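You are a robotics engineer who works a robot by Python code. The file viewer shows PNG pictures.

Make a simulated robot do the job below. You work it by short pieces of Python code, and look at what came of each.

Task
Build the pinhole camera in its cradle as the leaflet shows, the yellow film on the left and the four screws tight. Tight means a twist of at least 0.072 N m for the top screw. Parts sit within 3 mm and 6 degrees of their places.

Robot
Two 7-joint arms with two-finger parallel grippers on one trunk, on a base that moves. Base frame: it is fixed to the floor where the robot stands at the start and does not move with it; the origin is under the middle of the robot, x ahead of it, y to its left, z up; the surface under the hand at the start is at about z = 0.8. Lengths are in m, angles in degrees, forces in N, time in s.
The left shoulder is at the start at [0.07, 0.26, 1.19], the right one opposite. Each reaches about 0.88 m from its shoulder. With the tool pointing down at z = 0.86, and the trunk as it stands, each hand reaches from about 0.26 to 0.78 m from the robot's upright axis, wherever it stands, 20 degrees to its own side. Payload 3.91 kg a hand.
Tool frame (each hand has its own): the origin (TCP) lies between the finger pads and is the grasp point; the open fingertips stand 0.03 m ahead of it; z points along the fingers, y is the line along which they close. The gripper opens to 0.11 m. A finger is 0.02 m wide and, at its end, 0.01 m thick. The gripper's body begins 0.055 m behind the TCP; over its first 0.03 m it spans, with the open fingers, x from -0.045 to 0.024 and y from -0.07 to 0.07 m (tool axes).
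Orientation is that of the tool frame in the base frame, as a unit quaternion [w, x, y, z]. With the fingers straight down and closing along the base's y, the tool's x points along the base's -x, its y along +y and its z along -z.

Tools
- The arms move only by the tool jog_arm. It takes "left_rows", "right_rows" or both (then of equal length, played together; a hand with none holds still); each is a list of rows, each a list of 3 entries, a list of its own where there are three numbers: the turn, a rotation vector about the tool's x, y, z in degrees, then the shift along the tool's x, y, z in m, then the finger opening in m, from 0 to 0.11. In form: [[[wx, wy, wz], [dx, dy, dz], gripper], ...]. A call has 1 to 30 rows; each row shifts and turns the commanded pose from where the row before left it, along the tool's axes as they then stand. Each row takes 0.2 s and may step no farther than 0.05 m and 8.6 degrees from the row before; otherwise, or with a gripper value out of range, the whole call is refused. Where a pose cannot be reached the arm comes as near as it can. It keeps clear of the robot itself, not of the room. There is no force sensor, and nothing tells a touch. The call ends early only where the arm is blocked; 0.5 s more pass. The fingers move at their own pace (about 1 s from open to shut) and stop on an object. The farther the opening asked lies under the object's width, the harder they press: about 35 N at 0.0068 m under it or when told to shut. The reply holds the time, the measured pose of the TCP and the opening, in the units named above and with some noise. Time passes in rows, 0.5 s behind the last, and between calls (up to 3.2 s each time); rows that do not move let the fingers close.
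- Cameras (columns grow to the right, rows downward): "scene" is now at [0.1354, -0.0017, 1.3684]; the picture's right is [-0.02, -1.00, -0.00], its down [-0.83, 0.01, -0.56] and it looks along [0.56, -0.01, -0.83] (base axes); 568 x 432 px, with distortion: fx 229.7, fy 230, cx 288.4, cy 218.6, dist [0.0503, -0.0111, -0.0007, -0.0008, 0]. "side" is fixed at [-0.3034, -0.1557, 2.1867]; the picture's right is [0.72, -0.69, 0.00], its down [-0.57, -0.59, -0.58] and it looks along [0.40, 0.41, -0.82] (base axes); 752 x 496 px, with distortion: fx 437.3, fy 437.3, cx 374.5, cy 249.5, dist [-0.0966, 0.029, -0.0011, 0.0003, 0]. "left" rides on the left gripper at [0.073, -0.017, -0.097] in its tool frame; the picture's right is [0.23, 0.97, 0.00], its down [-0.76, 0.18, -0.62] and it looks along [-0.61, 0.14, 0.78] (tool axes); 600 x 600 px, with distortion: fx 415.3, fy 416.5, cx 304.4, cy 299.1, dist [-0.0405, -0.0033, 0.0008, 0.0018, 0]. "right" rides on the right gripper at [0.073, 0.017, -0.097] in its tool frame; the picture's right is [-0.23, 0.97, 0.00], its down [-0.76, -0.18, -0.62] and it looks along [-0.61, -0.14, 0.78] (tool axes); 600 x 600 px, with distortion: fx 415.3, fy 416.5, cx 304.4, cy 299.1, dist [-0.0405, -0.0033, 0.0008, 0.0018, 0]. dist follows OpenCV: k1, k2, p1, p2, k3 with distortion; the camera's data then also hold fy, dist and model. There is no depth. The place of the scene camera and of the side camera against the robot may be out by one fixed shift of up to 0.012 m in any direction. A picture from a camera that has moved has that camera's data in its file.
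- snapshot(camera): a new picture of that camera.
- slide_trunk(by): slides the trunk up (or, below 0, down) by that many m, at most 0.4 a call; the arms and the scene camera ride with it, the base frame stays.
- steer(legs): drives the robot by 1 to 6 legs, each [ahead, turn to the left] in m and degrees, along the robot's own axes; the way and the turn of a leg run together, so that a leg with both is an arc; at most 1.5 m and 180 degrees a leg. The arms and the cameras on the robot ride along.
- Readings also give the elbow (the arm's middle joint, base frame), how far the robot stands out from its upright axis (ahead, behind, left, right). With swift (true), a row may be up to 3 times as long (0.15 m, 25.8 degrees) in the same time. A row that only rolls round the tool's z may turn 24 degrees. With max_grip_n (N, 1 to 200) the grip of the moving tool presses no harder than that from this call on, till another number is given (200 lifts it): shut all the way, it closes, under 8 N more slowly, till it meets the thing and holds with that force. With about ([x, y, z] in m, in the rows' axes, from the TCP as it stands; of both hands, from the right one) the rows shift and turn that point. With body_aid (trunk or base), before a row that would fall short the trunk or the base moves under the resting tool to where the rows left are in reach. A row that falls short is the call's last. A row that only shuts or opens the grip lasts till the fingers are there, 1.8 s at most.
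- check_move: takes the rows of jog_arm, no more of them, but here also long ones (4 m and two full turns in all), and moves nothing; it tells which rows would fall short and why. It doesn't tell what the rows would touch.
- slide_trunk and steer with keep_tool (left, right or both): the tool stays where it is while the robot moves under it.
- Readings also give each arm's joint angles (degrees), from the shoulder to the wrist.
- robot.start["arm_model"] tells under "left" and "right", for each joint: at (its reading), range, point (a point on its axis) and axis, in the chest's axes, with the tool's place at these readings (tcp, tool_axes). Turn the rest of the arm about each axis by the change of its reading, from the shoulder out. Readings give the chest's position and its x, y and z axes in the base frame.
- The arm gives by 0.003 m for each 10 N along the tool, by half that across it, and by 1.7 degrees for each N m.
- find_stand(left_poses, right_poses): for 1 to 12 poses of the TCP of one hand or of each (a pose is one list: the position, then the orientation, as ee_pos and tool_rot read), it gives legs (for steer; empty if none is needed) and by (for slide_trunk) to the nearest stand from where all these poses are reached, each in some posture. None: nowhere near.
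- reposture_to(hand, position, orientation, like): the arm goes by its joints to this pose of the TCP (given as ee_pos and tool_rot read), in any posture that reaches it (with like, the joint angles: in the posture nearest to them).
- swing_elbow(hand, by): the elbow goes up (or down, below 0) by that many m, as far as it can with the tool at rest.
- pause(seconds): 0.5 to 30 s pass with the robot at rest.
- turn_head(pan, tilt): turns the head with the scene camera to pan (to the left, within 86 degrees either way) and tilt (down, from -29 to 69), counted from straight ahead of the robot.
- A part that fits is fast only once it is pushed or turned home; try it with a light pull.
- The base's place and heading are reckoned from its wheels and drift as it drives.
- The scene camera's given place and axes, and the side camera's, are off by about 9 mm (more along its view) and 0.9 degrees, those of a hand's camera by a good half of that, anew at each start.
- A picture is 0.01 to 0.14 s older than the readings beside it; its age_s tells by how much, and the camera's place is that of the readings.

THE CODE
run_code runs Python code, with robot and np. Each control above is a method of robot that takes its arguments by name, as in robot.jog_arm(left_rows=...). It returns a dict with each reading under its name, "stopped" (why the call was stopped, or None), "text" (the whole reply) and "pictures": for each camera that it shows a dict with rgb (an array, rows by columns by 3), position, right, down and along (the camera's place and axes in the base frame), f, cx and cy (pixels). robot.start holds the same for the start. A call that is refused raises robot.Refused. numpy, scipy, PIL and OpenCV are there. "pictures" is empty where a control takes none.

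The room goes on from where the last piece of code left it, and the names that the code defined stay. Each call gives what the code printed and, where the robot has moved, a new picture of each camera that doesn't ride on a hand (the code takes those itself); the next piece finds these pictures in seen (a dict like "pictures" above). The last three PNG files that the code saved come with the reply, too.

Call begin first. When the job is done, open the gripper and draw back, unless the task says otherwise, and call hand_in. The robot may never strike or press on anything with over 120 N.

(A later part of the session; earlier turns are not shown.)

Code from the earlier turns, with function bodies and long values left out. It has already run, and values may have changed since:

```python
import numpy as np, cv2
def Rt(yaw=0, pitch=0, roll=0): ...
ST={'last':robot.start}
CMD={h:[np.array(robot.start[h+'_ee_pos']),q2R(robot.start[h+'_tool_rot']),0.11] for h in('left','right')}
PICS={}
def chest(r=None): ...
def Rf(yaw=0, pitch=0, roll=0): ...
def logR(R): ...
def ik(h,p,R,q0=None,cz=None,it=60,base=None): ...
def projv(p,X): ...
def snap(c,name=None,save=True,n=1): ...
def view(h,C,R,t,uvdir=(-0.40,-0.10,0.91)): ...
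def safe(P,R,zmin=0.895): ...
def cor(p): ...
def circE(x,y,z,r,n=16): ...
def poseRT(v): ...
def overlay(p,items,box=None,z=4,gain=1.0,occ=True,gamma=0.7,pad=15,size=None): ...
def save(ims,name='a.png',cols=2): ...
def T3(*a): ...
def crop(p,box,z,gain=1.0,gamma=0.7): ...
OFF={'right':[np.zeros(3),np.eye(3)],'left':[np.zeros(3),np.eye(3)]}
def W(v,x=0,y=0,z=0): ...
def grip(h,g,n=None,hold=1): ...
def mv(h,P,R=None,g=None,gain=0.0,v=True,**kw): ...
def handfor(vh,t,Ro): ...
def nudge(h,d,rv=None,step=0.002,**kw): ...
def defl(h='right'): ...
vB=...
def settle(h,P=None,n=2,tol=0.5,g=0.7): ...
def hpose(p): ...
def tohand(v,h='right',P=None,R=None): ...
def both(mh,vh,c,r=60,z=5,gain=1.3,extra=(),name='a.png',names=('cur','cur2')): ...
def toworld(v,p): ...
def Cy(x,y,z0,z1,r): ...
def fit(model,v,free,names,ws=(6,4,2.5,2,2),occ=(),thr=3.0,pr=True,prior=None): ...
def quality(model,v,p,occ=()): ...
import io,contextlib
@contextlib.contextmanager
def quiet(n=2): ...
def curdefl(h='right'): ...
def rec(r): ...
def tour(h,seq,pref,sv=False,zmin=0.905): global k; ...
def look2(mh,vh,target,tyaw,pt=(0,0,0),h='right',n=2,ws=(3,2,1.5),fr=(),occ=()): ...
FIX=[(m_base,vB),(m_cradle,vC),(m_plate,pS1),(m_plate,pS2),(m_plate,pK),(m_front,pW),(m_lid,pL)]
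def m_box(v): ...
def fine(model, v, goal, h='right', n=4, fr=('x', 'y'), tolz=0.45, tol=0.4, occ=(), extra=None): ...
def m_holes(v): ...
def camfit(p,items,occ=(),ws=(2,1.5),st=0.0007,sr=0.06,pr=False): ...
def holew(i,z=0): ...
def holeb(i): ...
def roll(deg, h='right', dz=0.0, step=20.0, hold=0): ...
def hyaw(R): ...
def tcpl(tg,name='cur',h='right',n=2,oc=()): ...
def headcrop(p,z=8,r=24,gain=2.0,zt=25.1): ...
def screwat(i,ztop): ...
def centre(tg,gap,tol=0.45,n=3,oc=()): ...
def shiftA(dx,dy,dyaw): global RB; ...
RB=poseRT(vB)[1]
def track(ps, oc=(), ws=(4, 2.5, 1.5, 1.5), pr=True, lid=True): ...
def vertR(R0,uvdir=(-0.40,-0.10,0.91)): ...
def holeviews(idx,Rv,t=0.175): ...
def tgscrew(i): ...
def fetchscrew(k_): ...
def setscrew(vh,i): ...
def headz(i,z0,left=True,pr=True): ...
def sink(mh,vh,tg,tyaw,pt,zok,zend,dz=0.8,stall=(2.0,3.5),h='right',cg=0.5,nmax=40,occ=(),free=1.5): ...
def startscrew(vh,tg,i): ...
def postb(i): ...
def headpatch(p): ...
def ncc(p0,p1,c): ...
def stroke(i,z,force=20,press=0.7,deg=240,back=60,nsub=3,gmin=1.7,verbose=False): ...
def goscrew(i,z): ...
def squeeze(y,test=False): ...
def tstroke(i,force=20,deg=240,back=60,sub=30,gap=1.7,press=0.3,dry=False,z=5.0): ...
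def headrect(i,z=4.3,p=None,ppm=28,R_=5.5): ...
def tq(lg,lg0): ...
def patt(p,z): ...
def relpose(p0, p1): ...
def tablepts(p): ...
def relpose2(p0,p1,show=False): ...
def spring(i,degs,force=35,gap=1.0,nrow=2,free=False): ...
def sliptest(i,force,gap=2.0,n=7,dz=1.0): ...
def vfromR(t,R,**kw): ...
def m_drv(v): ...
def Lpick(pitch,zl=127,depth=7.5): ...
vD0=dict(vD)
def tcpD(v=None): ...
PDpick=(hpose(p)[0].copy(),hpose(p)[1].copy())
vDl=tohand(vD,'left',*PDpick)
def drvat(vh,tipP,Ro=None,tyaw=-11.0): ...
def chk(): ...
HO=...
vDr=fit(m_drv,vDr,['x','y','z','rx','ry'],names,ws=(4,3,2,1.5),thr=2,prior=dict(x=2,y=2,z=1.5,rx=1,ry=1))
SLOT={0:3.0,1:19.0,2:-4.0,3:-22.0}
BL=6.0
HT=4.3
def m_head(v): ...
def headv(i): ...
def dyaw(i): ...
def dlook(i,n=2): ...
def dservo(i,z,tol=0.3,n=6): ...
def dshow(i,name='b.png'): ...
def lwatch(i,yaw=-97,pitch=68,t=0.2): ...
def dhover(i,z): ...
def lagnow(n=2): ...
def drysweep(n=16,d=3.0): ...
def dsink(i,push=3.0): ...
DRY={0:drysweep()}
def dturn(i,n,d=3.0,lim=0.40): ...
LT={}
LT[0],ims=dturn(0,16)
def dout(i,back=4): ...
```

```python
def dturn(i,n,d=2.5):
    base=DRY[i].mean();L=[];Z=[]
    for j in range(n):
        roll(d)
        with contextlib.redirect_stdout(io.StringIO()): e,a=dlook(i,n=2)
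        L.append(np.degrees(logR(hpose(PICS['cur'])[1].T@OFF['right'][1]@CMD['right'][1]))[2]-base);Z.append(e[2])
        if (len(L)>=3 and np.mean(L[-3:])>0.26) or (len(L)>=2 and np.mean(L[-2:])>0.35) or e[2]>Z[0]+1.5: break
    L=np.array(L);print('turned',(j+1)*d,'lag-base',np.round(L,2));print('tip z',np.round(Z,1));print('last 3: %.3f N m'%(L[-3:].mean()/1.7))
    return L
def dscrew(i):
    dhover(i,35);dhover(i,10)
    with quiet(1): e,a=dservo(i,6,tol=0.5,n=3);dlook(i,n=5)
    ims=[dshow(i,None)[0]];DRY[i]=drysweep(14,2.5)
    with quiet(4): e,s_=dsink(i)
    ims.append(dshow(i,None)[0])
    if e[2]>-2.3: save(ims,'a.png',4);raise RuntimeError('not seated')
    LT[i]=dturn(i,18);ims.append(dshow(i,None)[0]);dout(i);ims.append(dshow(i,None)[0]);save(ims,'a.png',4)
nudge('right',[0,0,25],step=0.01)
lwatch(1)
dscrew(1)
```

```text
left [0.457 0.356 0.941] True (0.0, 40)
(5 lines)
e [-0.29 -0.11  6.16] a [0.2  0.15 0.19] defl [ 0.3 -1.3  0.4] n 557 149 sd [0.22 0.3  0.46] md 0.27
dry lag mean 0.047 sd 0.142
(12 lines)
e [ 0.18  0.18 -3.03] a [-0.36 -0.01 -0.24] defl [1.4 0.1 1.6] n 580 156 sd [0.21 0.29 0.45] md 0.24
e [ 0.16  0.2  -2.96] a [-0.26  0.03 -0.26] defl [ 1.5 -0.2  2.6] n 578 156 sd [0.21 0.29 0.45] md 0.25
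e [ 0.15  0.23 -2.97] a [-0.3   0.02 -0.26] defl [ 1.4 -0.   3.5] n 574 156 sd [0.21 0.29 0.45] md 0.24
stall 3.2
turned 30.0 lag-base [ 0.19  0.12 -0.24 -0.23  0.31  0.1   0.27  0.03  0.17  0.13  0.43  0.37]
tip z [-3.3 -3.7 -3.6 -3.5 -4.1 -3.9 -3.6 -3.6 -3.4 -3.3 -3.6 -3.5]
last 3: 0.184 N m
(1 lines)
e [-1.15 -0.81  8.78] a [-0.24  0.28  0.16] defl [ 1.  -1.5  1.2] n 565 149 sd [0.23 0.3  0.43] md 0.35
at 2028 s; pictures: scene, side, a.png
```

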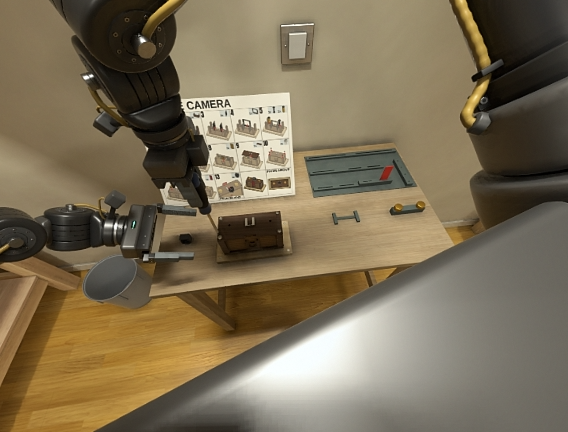

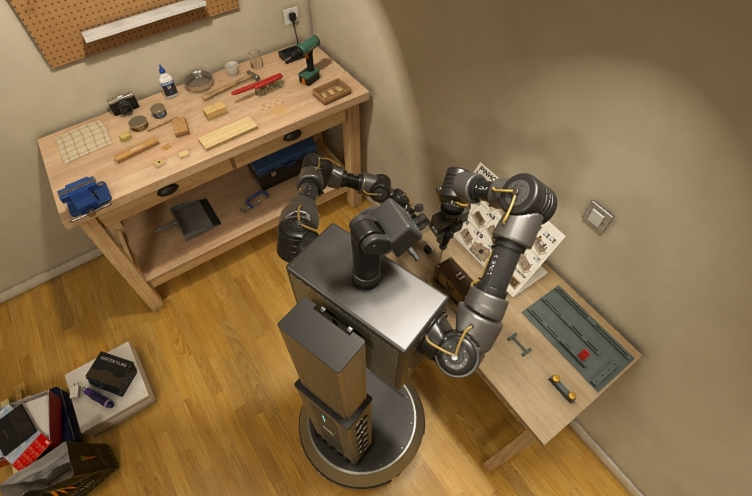

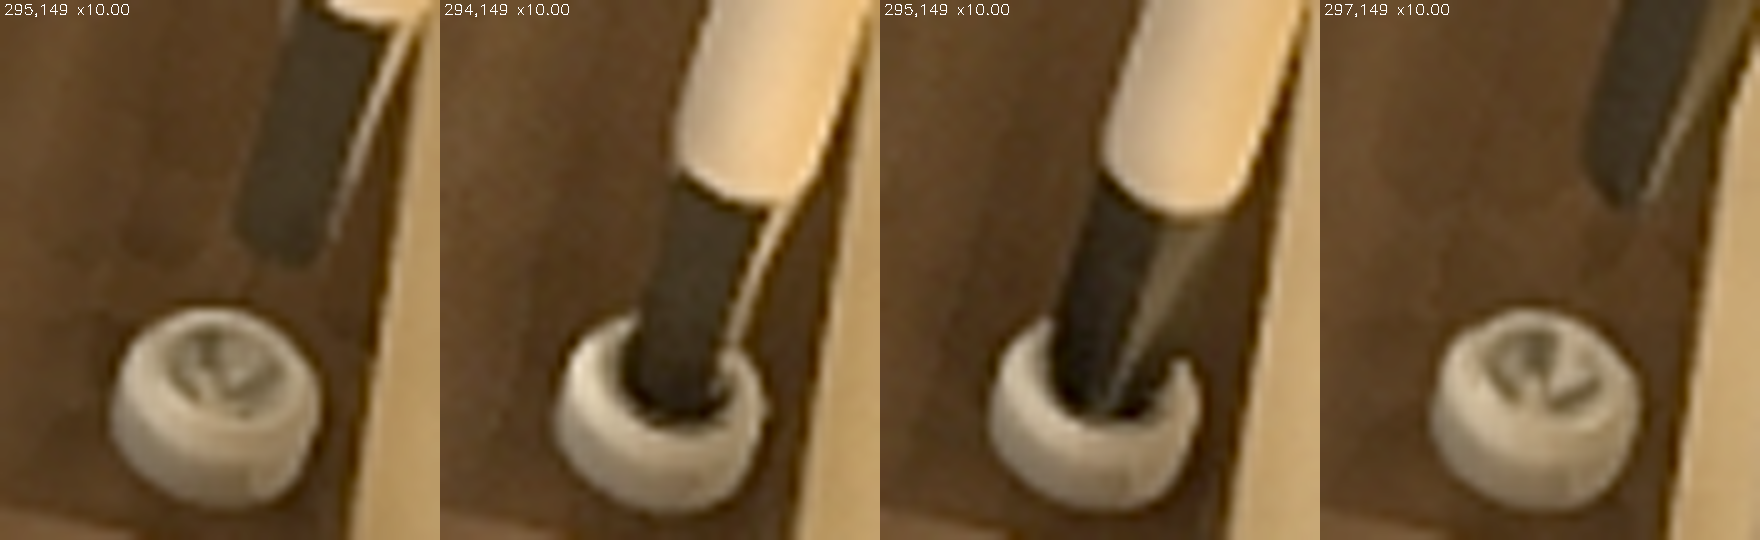

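```python
nudge('right',[0,0,25],step=0.01)
dhover(3,40)
lwatch(3,yaw=-97,pitch=62,t=0.225)
dscrew(3)
```

```text
left [0.436 0.219 0.968] True (0.0, 41)
(5 lines)
e [0.46 0.51 6.34] a [-0.04  0.16  0.14] defl [ 1.5  0.1 -0.6] n 307 147 sd [0.23 0.32 0.48] md 0.34
dry lag mean -0.045 sd 0.139
(12 lines)
e [-0.25  0.26 -2.41] a [ 0.06 -0.07 -0.18] defl [2.5 0.2 1.6] n 313 143 sd [0.23 0.31 0.48] md 0.33
e [-0.23  0.29 -2.31] a [ 0.04 -0.12 -0.19] defl [2.4 0.3 2.6] n 313 145 sd [0.23 0.31 0.48] md 0.31
e [-0.28  0.32 -2.38] a [-0.02 -0.1  -0.27] defl [2.4 0.5 3.5] n 313 147 sd [0.23 0.31 0.48] md 0.33
stall 3.7
turned 25.0 lag-base [-0.12 -0.32 -0.15 -0.08 -0.12 -0.1   0.14  0.4   0.15  0.57]
tip z [-2.9 -3.5 -3.4 -3.3 -3.5 -3.6 -3.9 -4.  -3.7 -3.6]
last 3: 0.219 N m
(1 lines)
e [-0.88  0.37  7.59] a [-0.08 -0.18 -0.26] defl [ 1.5  0.6 -0.6] n 359 145 sd [0.21 0.3  0.44] md 0.26
at 2063 s; pictures: scene, side, a.png
```

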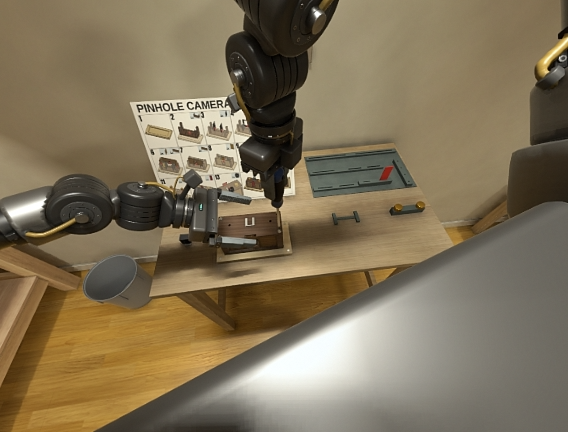

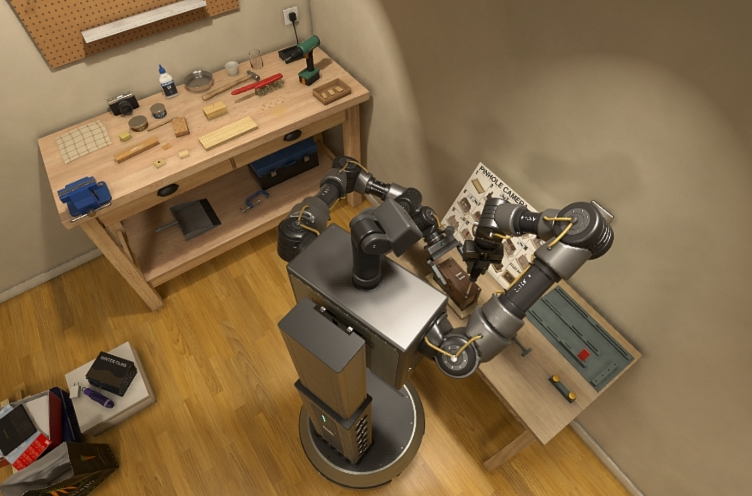

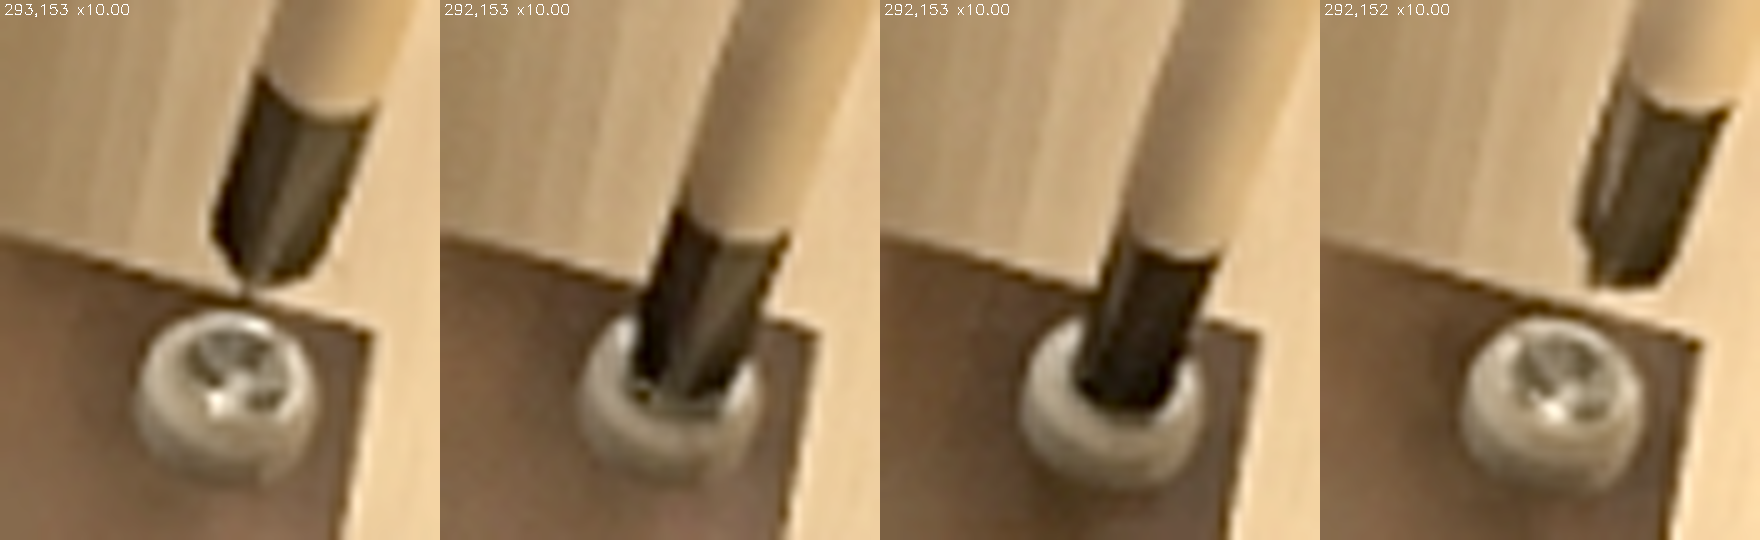

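```python
nudge('right',[0,0,25],step=0.01)
dhover(2,40)
lwatch(2,yaw=-97,pitch=62,t=0.225)
dscrew(2)
```

```text
left [0.491 0.209 0.968] True (0.0, 42)
(5 lines)
e [-0.32 -1.38  6.18] a [-0.01 -0.16  0.09] defl [ 1.2 -0.9 -0.3] n 554 147 sd [0.21 0.29 0.44] md 0.37
dry lag mean 0.063 sd 0.151
(13 lines)
e [-0.45 -0.04 -3.17] a [-0.17  0.19  0.12] defl [ 1.4 -0.2  2.3] n 569 145 sd [0.21 0.29 0.42] md 0.42
e [-0.44 -0.05 -3.39] a [-0.21  0.04  0.07] defl [ 0.9 -0.   2.9] n 569 147 sd [0.21 0.29 0.41] md 0.40
e [-0.41  0.02 -3.24] a [-0.21  0.05  0.05] defl [0.9 0.  4. ] n 573 147 sd [0.21 0.29 0.41] md 0.41
stall 3.8
turned 17.5 lag-base [-0.03 -0.04  0.04  0.01  0.13  0.51  0.51]
tip z [-3.7 -3.5 -3.6 -3.8 -3.7 -3.5 -3.6]
last 3: 0.227 N m
(1 lines)
e [-0.44 -0.46  7.56] a [-0.26  0.   -0.11] defl [ 0.8 -0.4  0.8] n 630 148 sd [0.21 0.29 0.4 ] md 0.45
at 2093 s; pictures: scene, side, a.png
```

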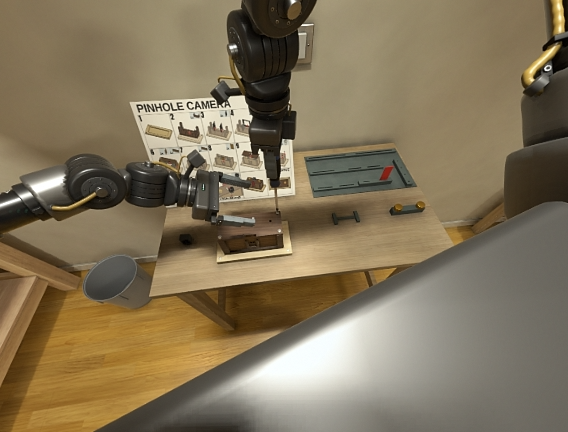

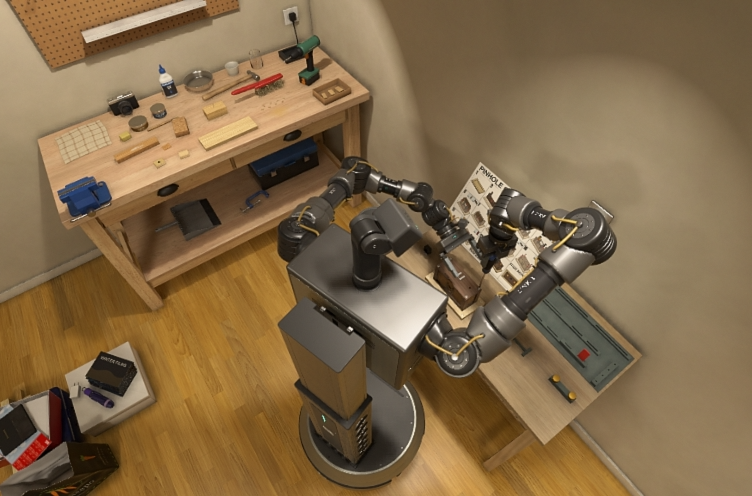

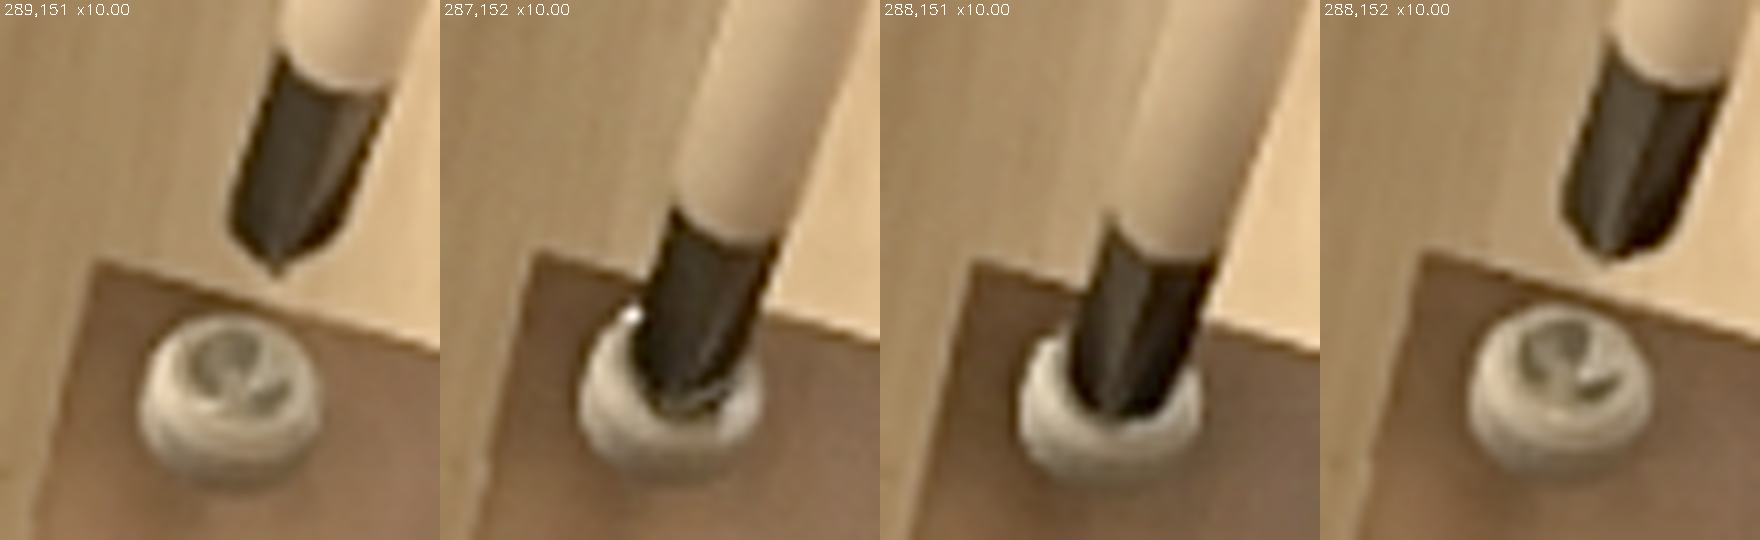

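```python
print([np.round(DRY[i]-DRY[i].mean(),2).max() for i in range(4)])
nudge('right',[0,0,40],step=0.012)
mv('left',[0.55,0.40,1.02],Rf(-100,80),step=0.03,v=False)
Pl,Rl=HO['tl'];Pr,Rr=HO['tr']
mv('right',[0.50,0.16,Pr[2]],Rt(170),v=False)
mv('right',Pr,Rr,step=0.03,gain=0.5);mv('right',Pr,Rr,gain=0.3)
mv('left',Pl-Rl[:,2]*0.10,Rl,0.06,step=0.03,gain=0.5)
p=snap('right','cur',save=False,n=2);camfit(p,FIX,[(m_drv,vDr)]);q=snap('left','cur2',save=False,n=2);q['pair']=p
vw=fit(m_drv,toworld(vDr,p),['x','y','rx','ry'],[p,q],ws=(4,3,2,1.5),thr=2,prior=dict(x=1,y=1,rx=.4,ry=.4));print({k_:round(float(vw[k_]),2) for k_ in('x','y','z','yaw','rx','ry')})
Pg,Rg=handfor(vDl,*poseRT(vw));print(np.round((Pg-Pl)*1000,1),np.round(np.degrees(logR(Rg@Rl.T)),2))
mv('left',Pg-Rg[:,2]*0.04,Rg,step=0.015,gain=0.3);mv('left',Pg-Rg[:,2]*0.001,Rg,step=0.006,gain=0.3);settle('left')
q=snap('left','cur2',save=False,n=2);p=snap('right','cur',save=False,n=2)
save([overlay('cur',[(m_drv,vw)],(100,0,500,420),2,1.3),overlay('cur2',[(m_drv,vw),(m_drv,vDl)],(100,0,500,420),2,1.3,occ=False)],'a.png',3)
```

```text
[np.float64(0.22), np.float64(0.23), np.float64(0.23), np.float64(0.13)]
right tgt [ 520.5  239.5 1143.5] err [-0.8 -0.1 -0.2] [-0.1   0.25 -0.09] open 0.0325
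right tgt [ 520.5  239.5 1143.5] err [0.3 0.6 0.1] [-0.06 -0.14 -0.02] open 0.0325
left tgt [ 543.5  358.6 1065.5] err [ 0.2 -0.3  1.9] [-0.16 -0.09  0.07] open 0.0603
x=521.69(0.22) y=239.63(0.66) rx=0.09(0.24) ry=-0.26(0.08) | n 212 med 0.35
{'x': 521.69, 'y': 239.63, 'z': 963.99, 'yaw': -10.81, 'rx': 0.09, 'ry': -0.26}
[ 1.1 -0.4 -1. ] [ 0.04 -0.27  0.19]
left tgt [ 533.   299.7 1071.5] err [ 0.7 -1.4  0.4] [-0.17  0.28 -0.15] open 0.0603
left tgt [ 525.7  261.6 1075.9] err [-1.3  1.6 -0.1] [-0.15  0.25 -0.17] open 0.0603
settled [ 0.4 -0.9  0.3]
at 2107 s; pictures: scene, side, a.png
```

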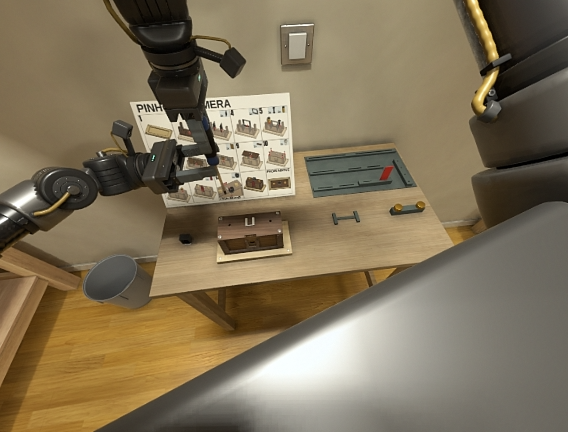

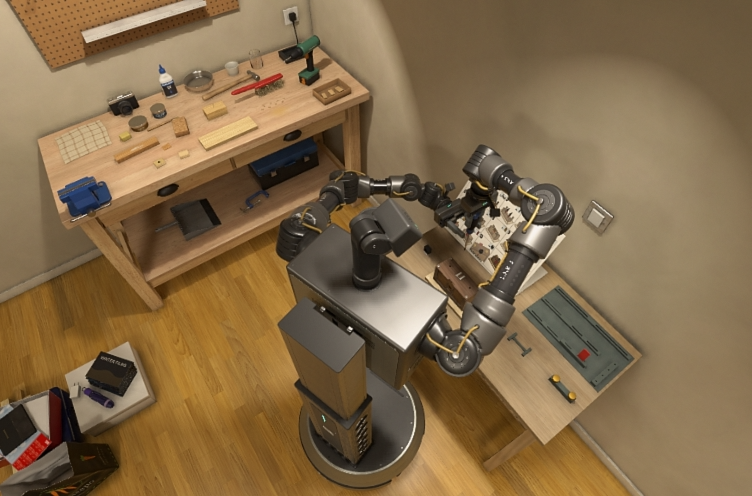

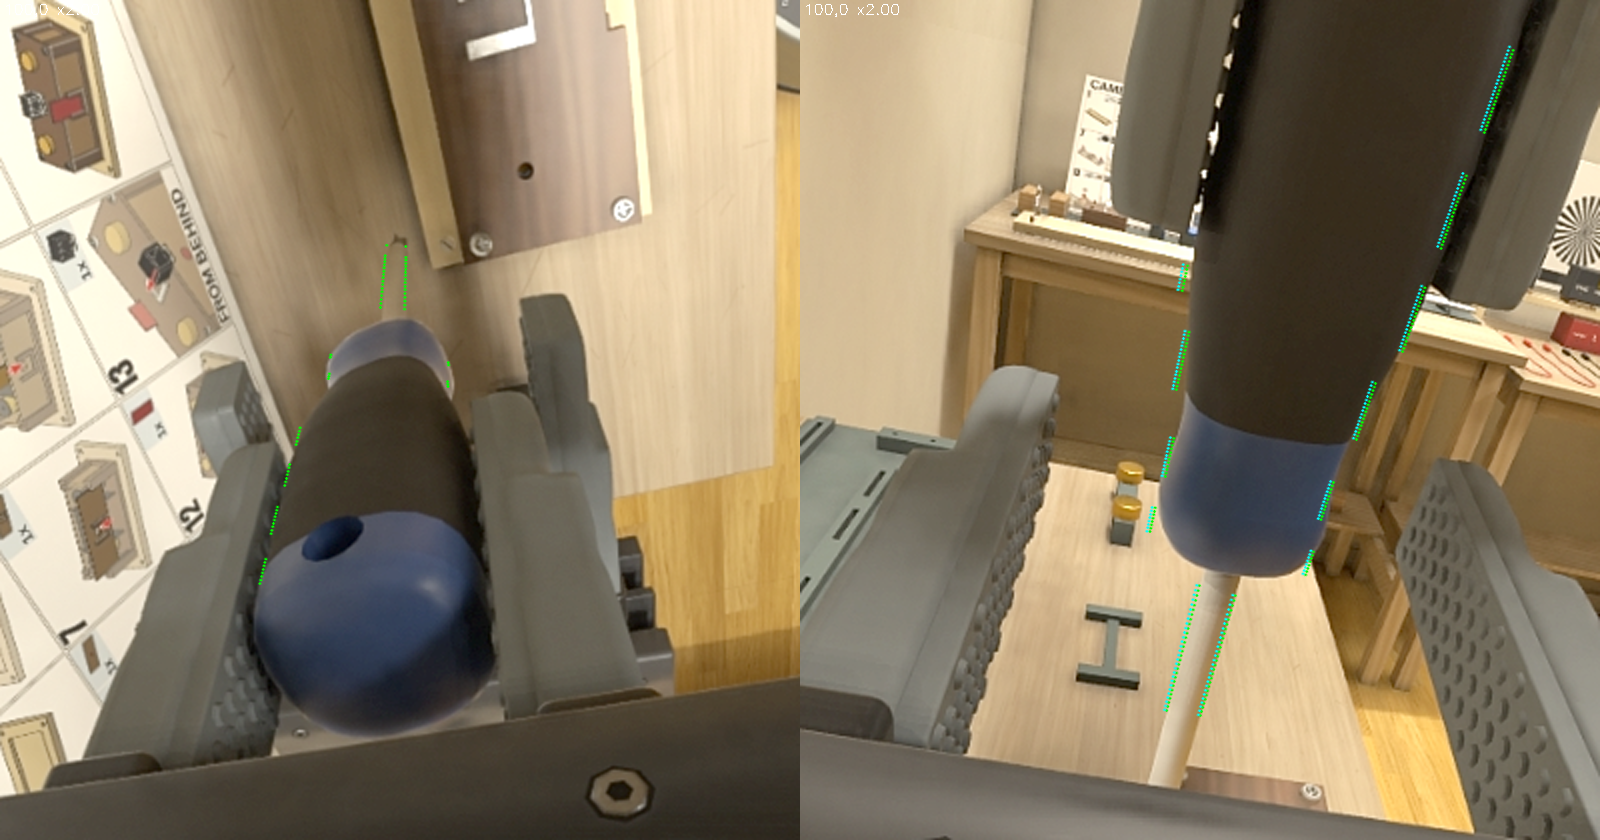

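```python
nudge('left',Rg[:,2]*0.8+[0,0,0.8])
g=grip('left',0.0,35,hold=2)
if not 0.023<g<0.030: raise RuntimeError('opening')
grip('right',0.062);nudge('right',[0,0,75],step=0.012)
mv('right',[0.51,0.05,1.22],Rt(170),v=False);mv('right',[0.48,-0.12,1.08],Rt(170),v=False)
mv('left',[0.54,0.25,1.06],Rf(-101,45),step=0.03,v=False)
Pk,Rk=PDpick
mv('left',Pk+[0,0,0.14],Rk,step=0.03,gain=0.5)
mv('left',Pk+[0,0,0.05],step=0.015,gain=0.4);mv('left',Pk+[0,0,0.012],step=0.006,gain=0.3)
p=snap('left','pk',save=False,n=3);camfit(p,FIX,[(m_drv,vDl)]);print(np.round((hpose(p)[0]-Pk)*1000,1))
save([overlay(p,[(m_drv,vDl)]+FIX,(0,0,600,450),2,1.5)])
```

```text
opening 0.0266 
opening 0.0616 
left tgt [568.4 241.3 974.1] err [-0.3  0.3 -2.1] [0.03 0.11 0.01] open 0.0266
left tgt [568.4 241.3 884.1] err [-1.3 -0.1 -1.5] [-0.    0.15  0.02] open 0.0266
left tgt [568.4 241.3 846.1] err [ 0.6 -0.7  0.2] [-0.15 -0.31 -0.  ] open 0.0266
[ 0.4 -0.2 11.5]
at 2123 s; pictures: scene, side, a.png
```

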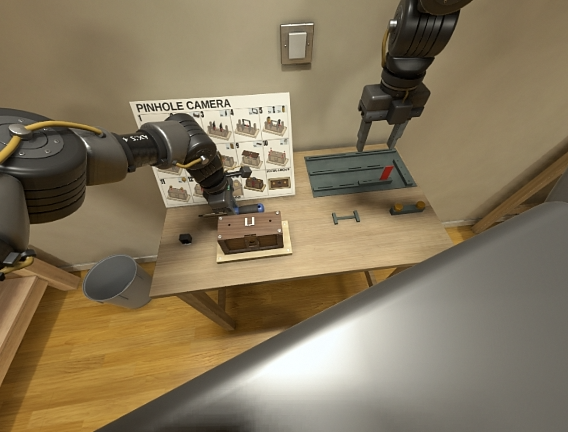

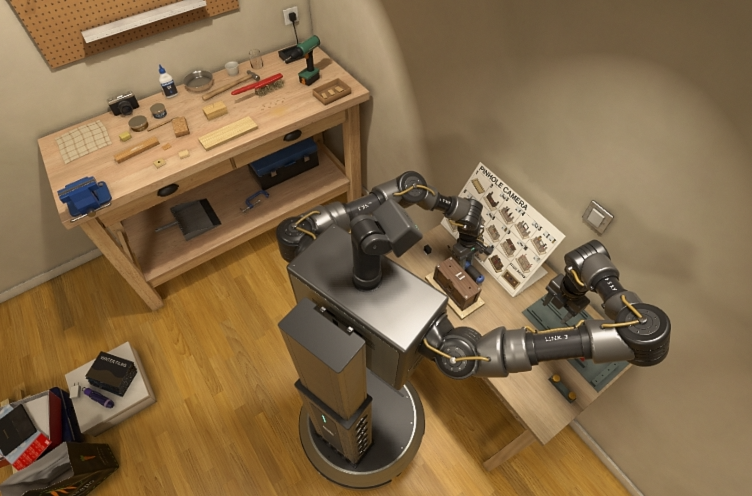

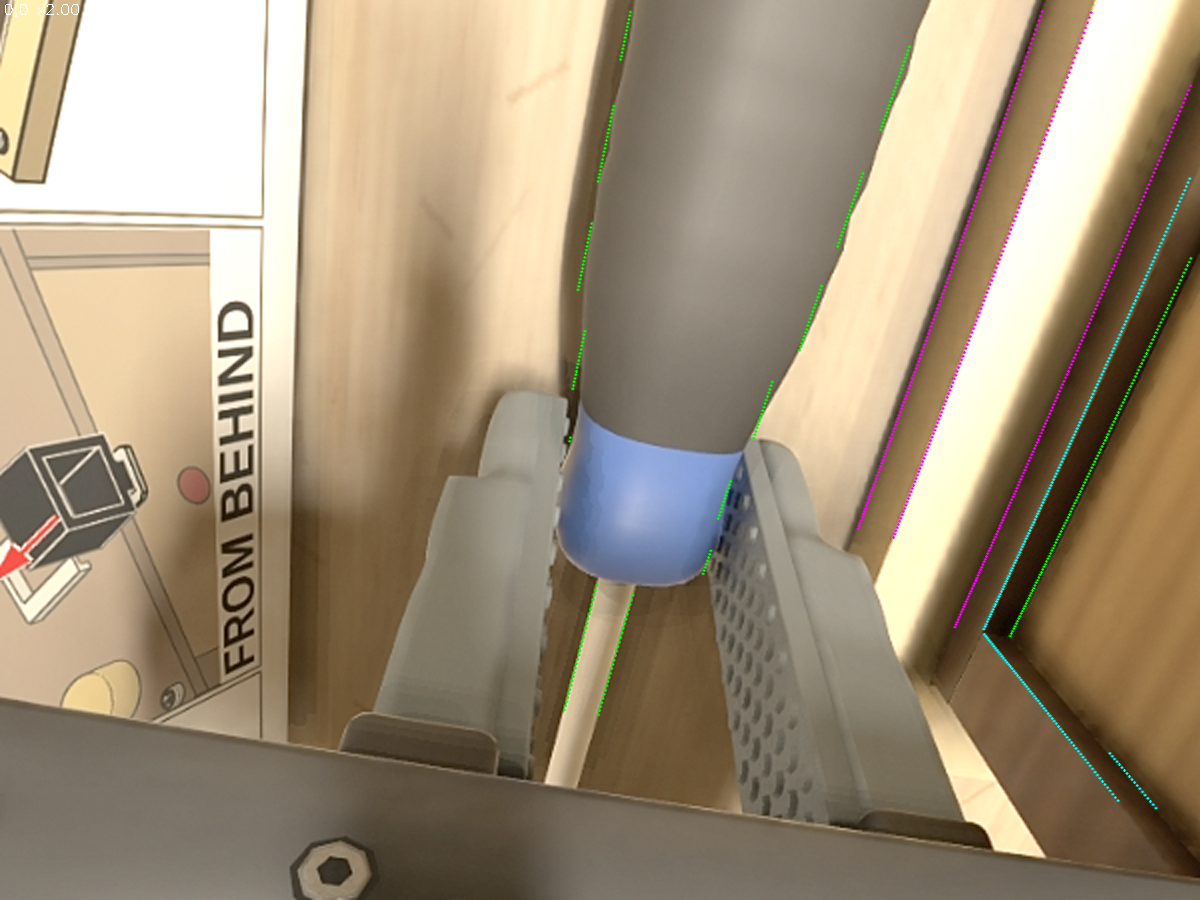

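```python
nudge('left',[0,0,-8.5],step=0.002)
for _ in range(4):
    p=snap('left','pk',save=False,n=2);camfit(p,FIX,[(m_drv,vDl)]);e=(hpose(p)[0]-Pk)*1000;print(np.round(e,1),defl('left'))
    if e[2]<0.5: break
    nudge('left',[0,0,-min(1.5,e[2])],step=0.001)
grip('left',0.030);grip('left',0.05);rec(robot.pause(seconds=1))
nudge('left',[0,0,30],step=0.005);nudge('left',[0,0,70],step=0.02)
p=snap('left','pk',save=False,n=3);camfit(p,FIX)
v2=fit(m_drv,vD0,['x','yaw'],[p],ws=(5,3,2,1.5),thr=1.5,occ=FIX);print(quality(m_drv,v2,p),vD0['x'],vD0['yaw'])
save([overlay(p,[(m_drv,vD0)]+FIX,(0,0,600,450),2,1.5)])
```

```text
[-0.2  0.9  2.5] [-0.5  0.7  0.1]
[0.3 0.2 1.1] [0.1 0.4 0.2]
[-0.2  0.6 -1. ] [-0.9  0.3 -0.8]
opening 0.0304 
opening 0.0504 
x=590.22(0.10) yaw=-11.52(0.05) | n 196 med 0.17
0.79033166 590.4664790721198 -11.169582783943003
at 2132 s; pictures: scene, side, a.png
```

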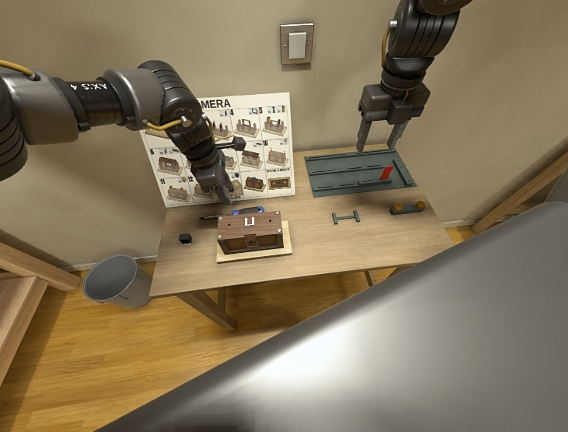

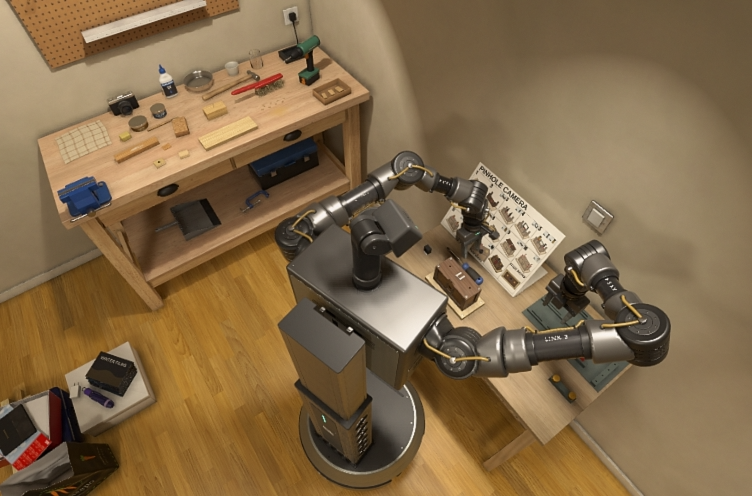

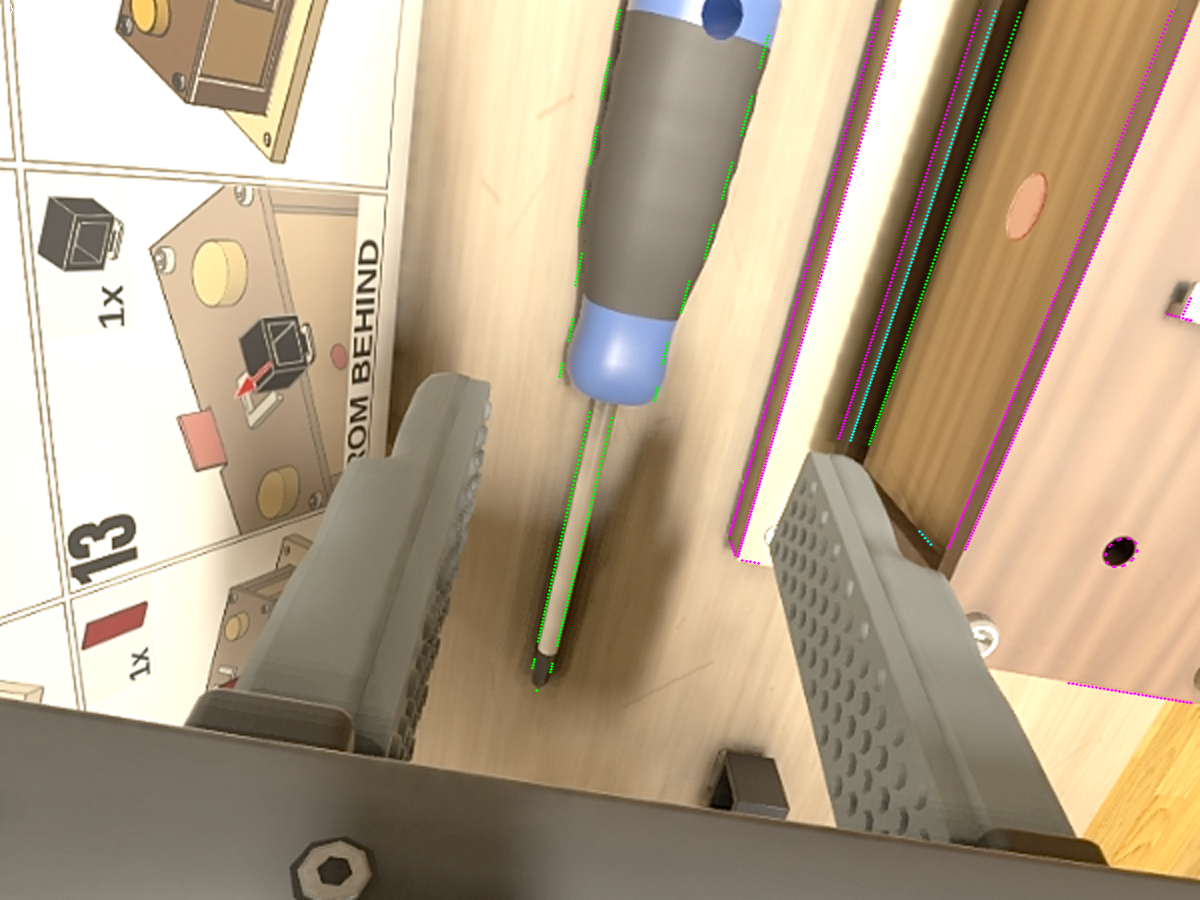

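```python
mv('left',[0.55,0.32,1.0],Rf(-98,40),0.11,v=False)
mv('left',W(vB,-25,235,160),Rf(-90,76),hold=1,v=False)
grip('right',0.11)
CK=np.array([0.415,-0.29,0.83])
seq=[(CK,Rt(170.6),0.24),(CK,Rt(215),0.24),(CK,Rt(125),0.24),(CK,Rt(80),0.24),(CK,Rf(-9,45),0.24)]
for C,R,t in seq:
    P=view('right',C,R,t);print(np.round(P,3),safe(P,R,0.87),ik('right',P,R)[1:3])
mv('right',[0.44,-0.27,1.0],Rt(170.6),v=False)
nm=tour('right',seq[:4],'R',zmin=0.87)
save([PICS[n]['rgb'][:400] for n in nm],'a.png',2)
```

```text
opening 0.1097 
[ 0.437 -0.301  0.953] True (0.0, 1)
[ 0.438 -0.282  0.953] True (0.0, 2)
[ 0.423 -0.313  0.953] True (0.0078, 0)
[ 0.404 -0.312  0.953] True (0.0117, 0)
[ 0.345 -0.286  0.933] True (0.0, 6)
['R85', 'R86', 'R87', 'R88']
at 2145 s; pictures: scene, side, a.png
```

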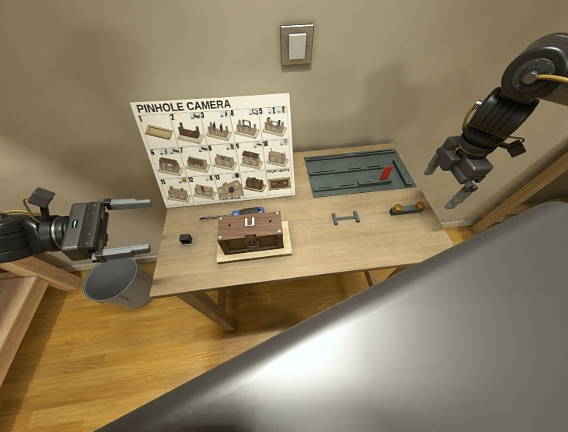

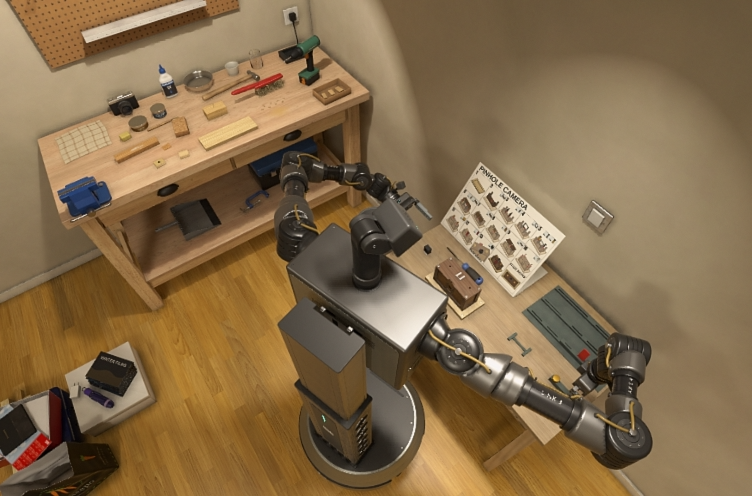

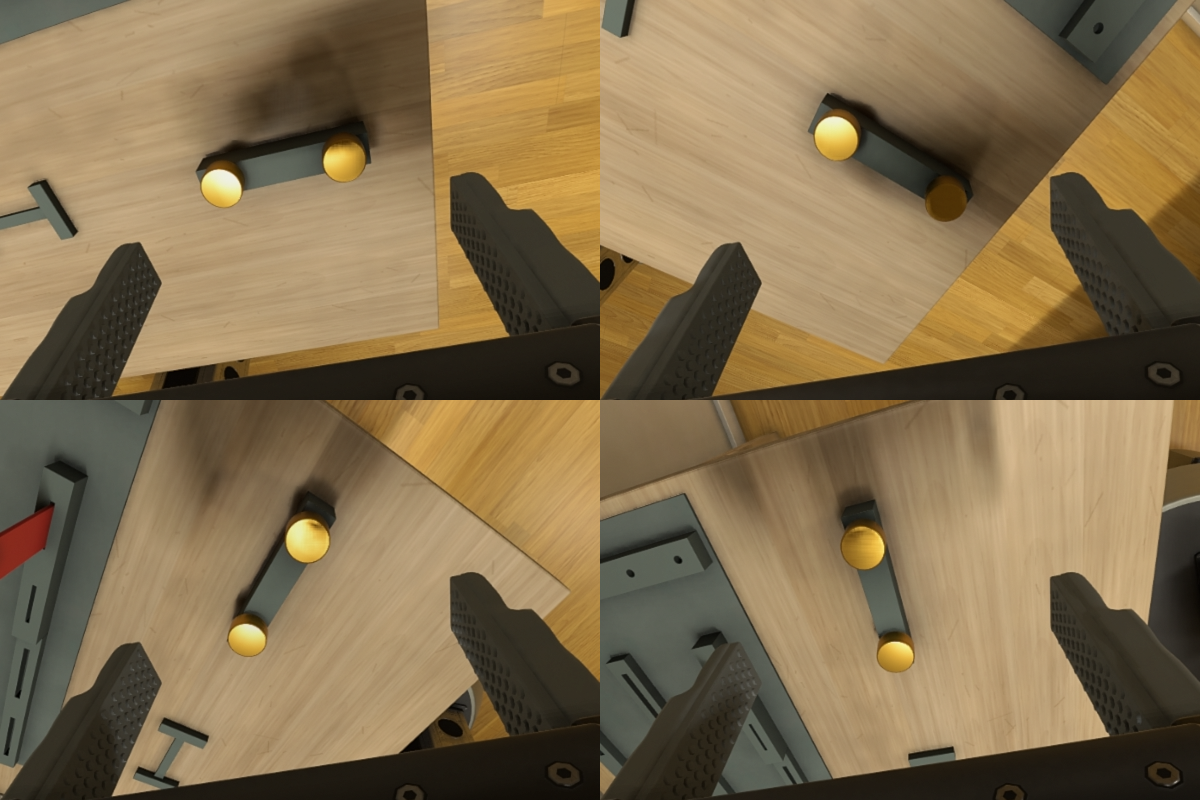

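```python
k1=T3('R85',(221,188),'R86',(236,137),'R87',(247,236),'R88',(295,254));k2=T3('R85',(344,161),'R86',(345,202),'R87',(307,140),'R88',(262,147));print(k1,k2)
def m_knob(v):
    r,hh,L,rs=v['r'],v['hh'],v['L'],v['rs']
    return circE(0,0,-v['c'],r,20)+circE(0,0,-hh+v['c'],r,20)+(circE(0,0,-hh-L,rs,8) if L>1 else []),[Cy(0,0,-hh+v['c'],-v['c'],r)]+([Cy(0,0,-hh-L,-hh,rs)] if L>1 else [])
KN=[]
for k_ in(k1,k2):
    v=dict(x=k_[0][0],y=k_[0][1],z=k_[0][2],yaw=-9.4,r=11,hh=12,L=0,rs=2,c=0.4)
    v=fit(m_knob,v,['x','y','z','r','hh'],nm,ws=(4,3,2,1.5),thr=2);KN.append(v)
save([overlay(n,[(m_knob,v)],None,size=(400,400),gain=1.3,pad=12) for v in KN for n in nm],'a.png',4)
print(ST['last']['right_joint angles'],chest()[0])
for v in KN: print([ik('right',W(v,0,0,z),Rt(y),cz=cz)[1:3] for cz in(1.24,1.18,1.14) for z in(20,90) for y in(170.6,)])
```

```text
(array([ 434. , -250.4,  830.1]), np.float64(2.3)) (array([ 422.6, -319.6,  832.1]), np.float64(1.2))
x=434.26(0.08) y=-250.51(0.10) z=834.08(0.21) r=11.67(0.06) hh=13.35(0.38) | n 269 med 0.35
x=422.90(0.07) y=-319.68(0.07) z=834.02(0.26) r=11.34(0.06) hh=14.88(0.50) | n 259 med 0.39
[116.2, 89.3, -122.2, 110.0, -84.1, -1.7, 38.8] [-0.0033  0.2187  1.244 ]
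[(0.0, 16), (0.0, 6), (0.0, 8), (0.0061, 0), (0.0, 2), (0.0237, 0)]
[(0.0, 17), (0.0, 4), (0.0, 6), (0.0569, 0), (0.0132, 0), (0.1161, 0)]
at 2145 s; pictures: a.png
```

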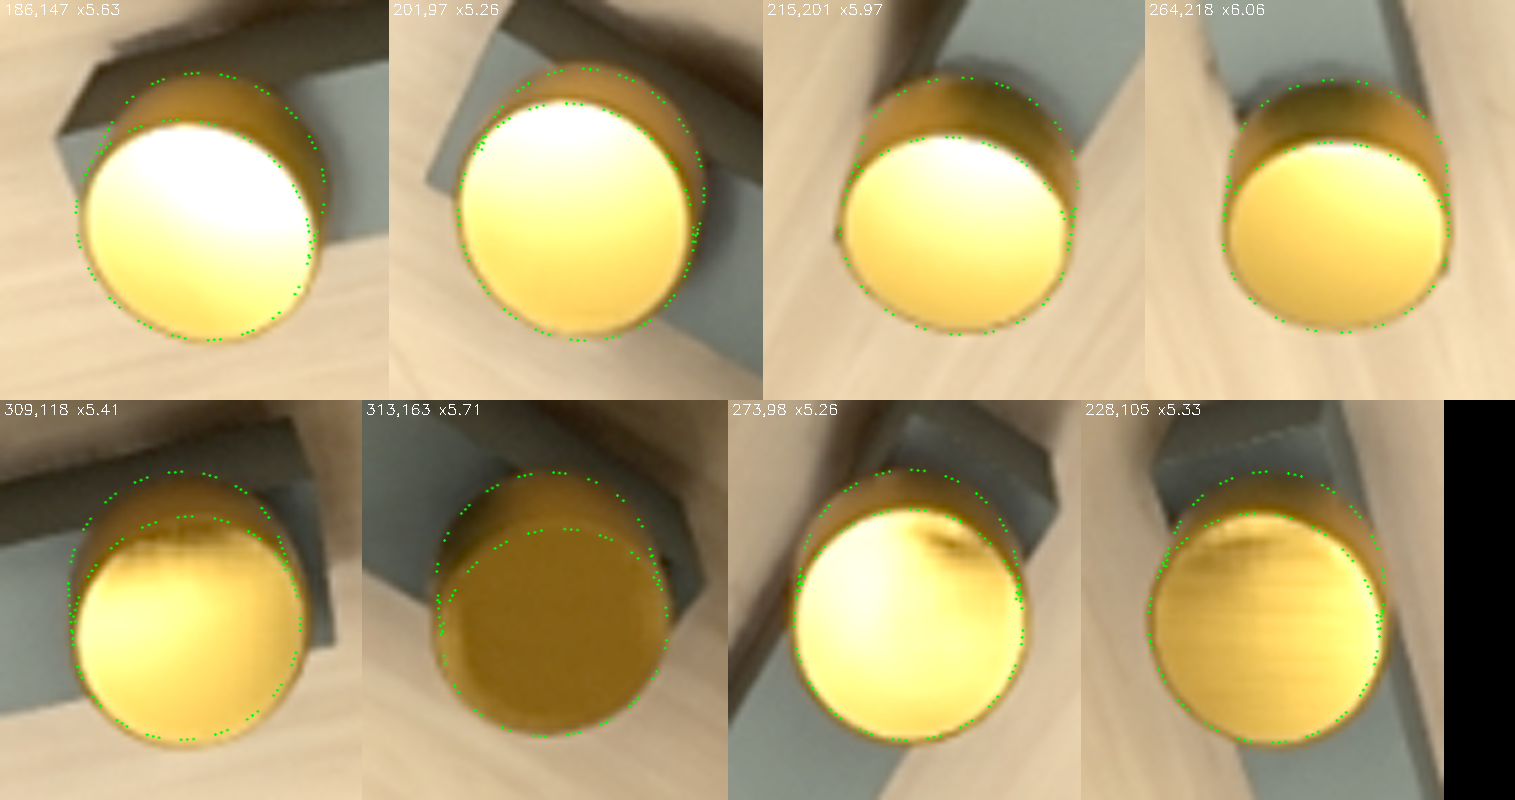

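```python
for v in KN: v.update(r=11.75,hh=14.0,c=0.7,z=834.1)
def pickknob(v,yaw=170.6):
    mv('right',W(v,0,0,85),Rt(yaw),0.046,gain=0.4,v=False);mv('right',W(v,0,0,42),step=0.006,gain=0.3,v=False)
    p=snap('right','pk',save=False,n=2);v2=fit(m_knob,v,['x','y'],[p],ws=(5,3,2,1.5),thr=2,prior=dict(x=1.5,y=1.5));ql=quality(m_knob,v2,p);print('quality',ql)
    if ql<0.35: save(overlay(p,[(m_knob,v2)],(200,80,400,280),4));raise RuntimeError('knob not seen')
    mv('right',W(v2,0,0,21),step=0.003,gain=.3,v=False)
    v3,p=fine(m_knob,v2,np.array([0,0,19.7]),tol=0.5,tolz=0.7)
    g=grip('right',0.0,30,hold=2)
    if not 0.021<g<0.026: raise RuntimeError('opening')
    vh=tohand(v3,'right',*hpose(p));vh['y']=0.05
    nudge('right',[0,0,20],step=0.002);nudge('right',[0,0,50],step=0.012);print({k_:round(float(vh[k_]),2) for k_ in('x','y','z','yaw','rx','ry')})
    return vh
vh=pickknob(KN[0])
mv('right',[0.48,-0.10,1.0],Rt(190),v=False);mv('right',W(vB,0,0,160),Rt(230),v=False)
mv('right',W(vB,6,53.5,140),Rt(260.6),gain=0.5)
mv('left',W(vB,-10,215,118),Rf(-97,92),hold=1,v=False)
p=snap('right','cur',save=False,n=3);q=snap('left','cur2',save=False,n=4);q['pair']=p;track([p,q],oc=[(m_knob,vh)])
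vh=dict(vh,L=10,rs=2.0);both(m_knob,vh,W(vB,6,53.5,108),r=55,z=7)
```

```text
x=433.85(0.09) y=-251.08(0.08) | n 103 med 0.51
quality 0.60784817
fine [ 2.39  1.54 -0.37] q 0.55
fine [-0.79  0.23 -1.55] q 0.68
fine [ 0.82 -0.97  0.82] q 0.61
fine [ 0.22 -0.07  0.79] q 0.59
fine [0.23 0.07 0.76] q 0.61
opening 0.0223 
{'x': -0.23, 'y': 0.05, 'z': 20.46, 'yaw': -0.02, 'rx': 179.92, 'ry': -0.02}
right tgt [474.8 253.5 963.6] err [0.5 2.7 4.1] [-0.12 -0.1  -0.1 ] open 0.0223
track [-0.57 -0.52 -0.25 -0.14  0.03 -0.15] body in cradle [0.15 0.08] -0.32 | lid on body [ 0.29 -0.54] -0.30 md 0.19
at 2166 s; pictures: scene, side, a.png
```

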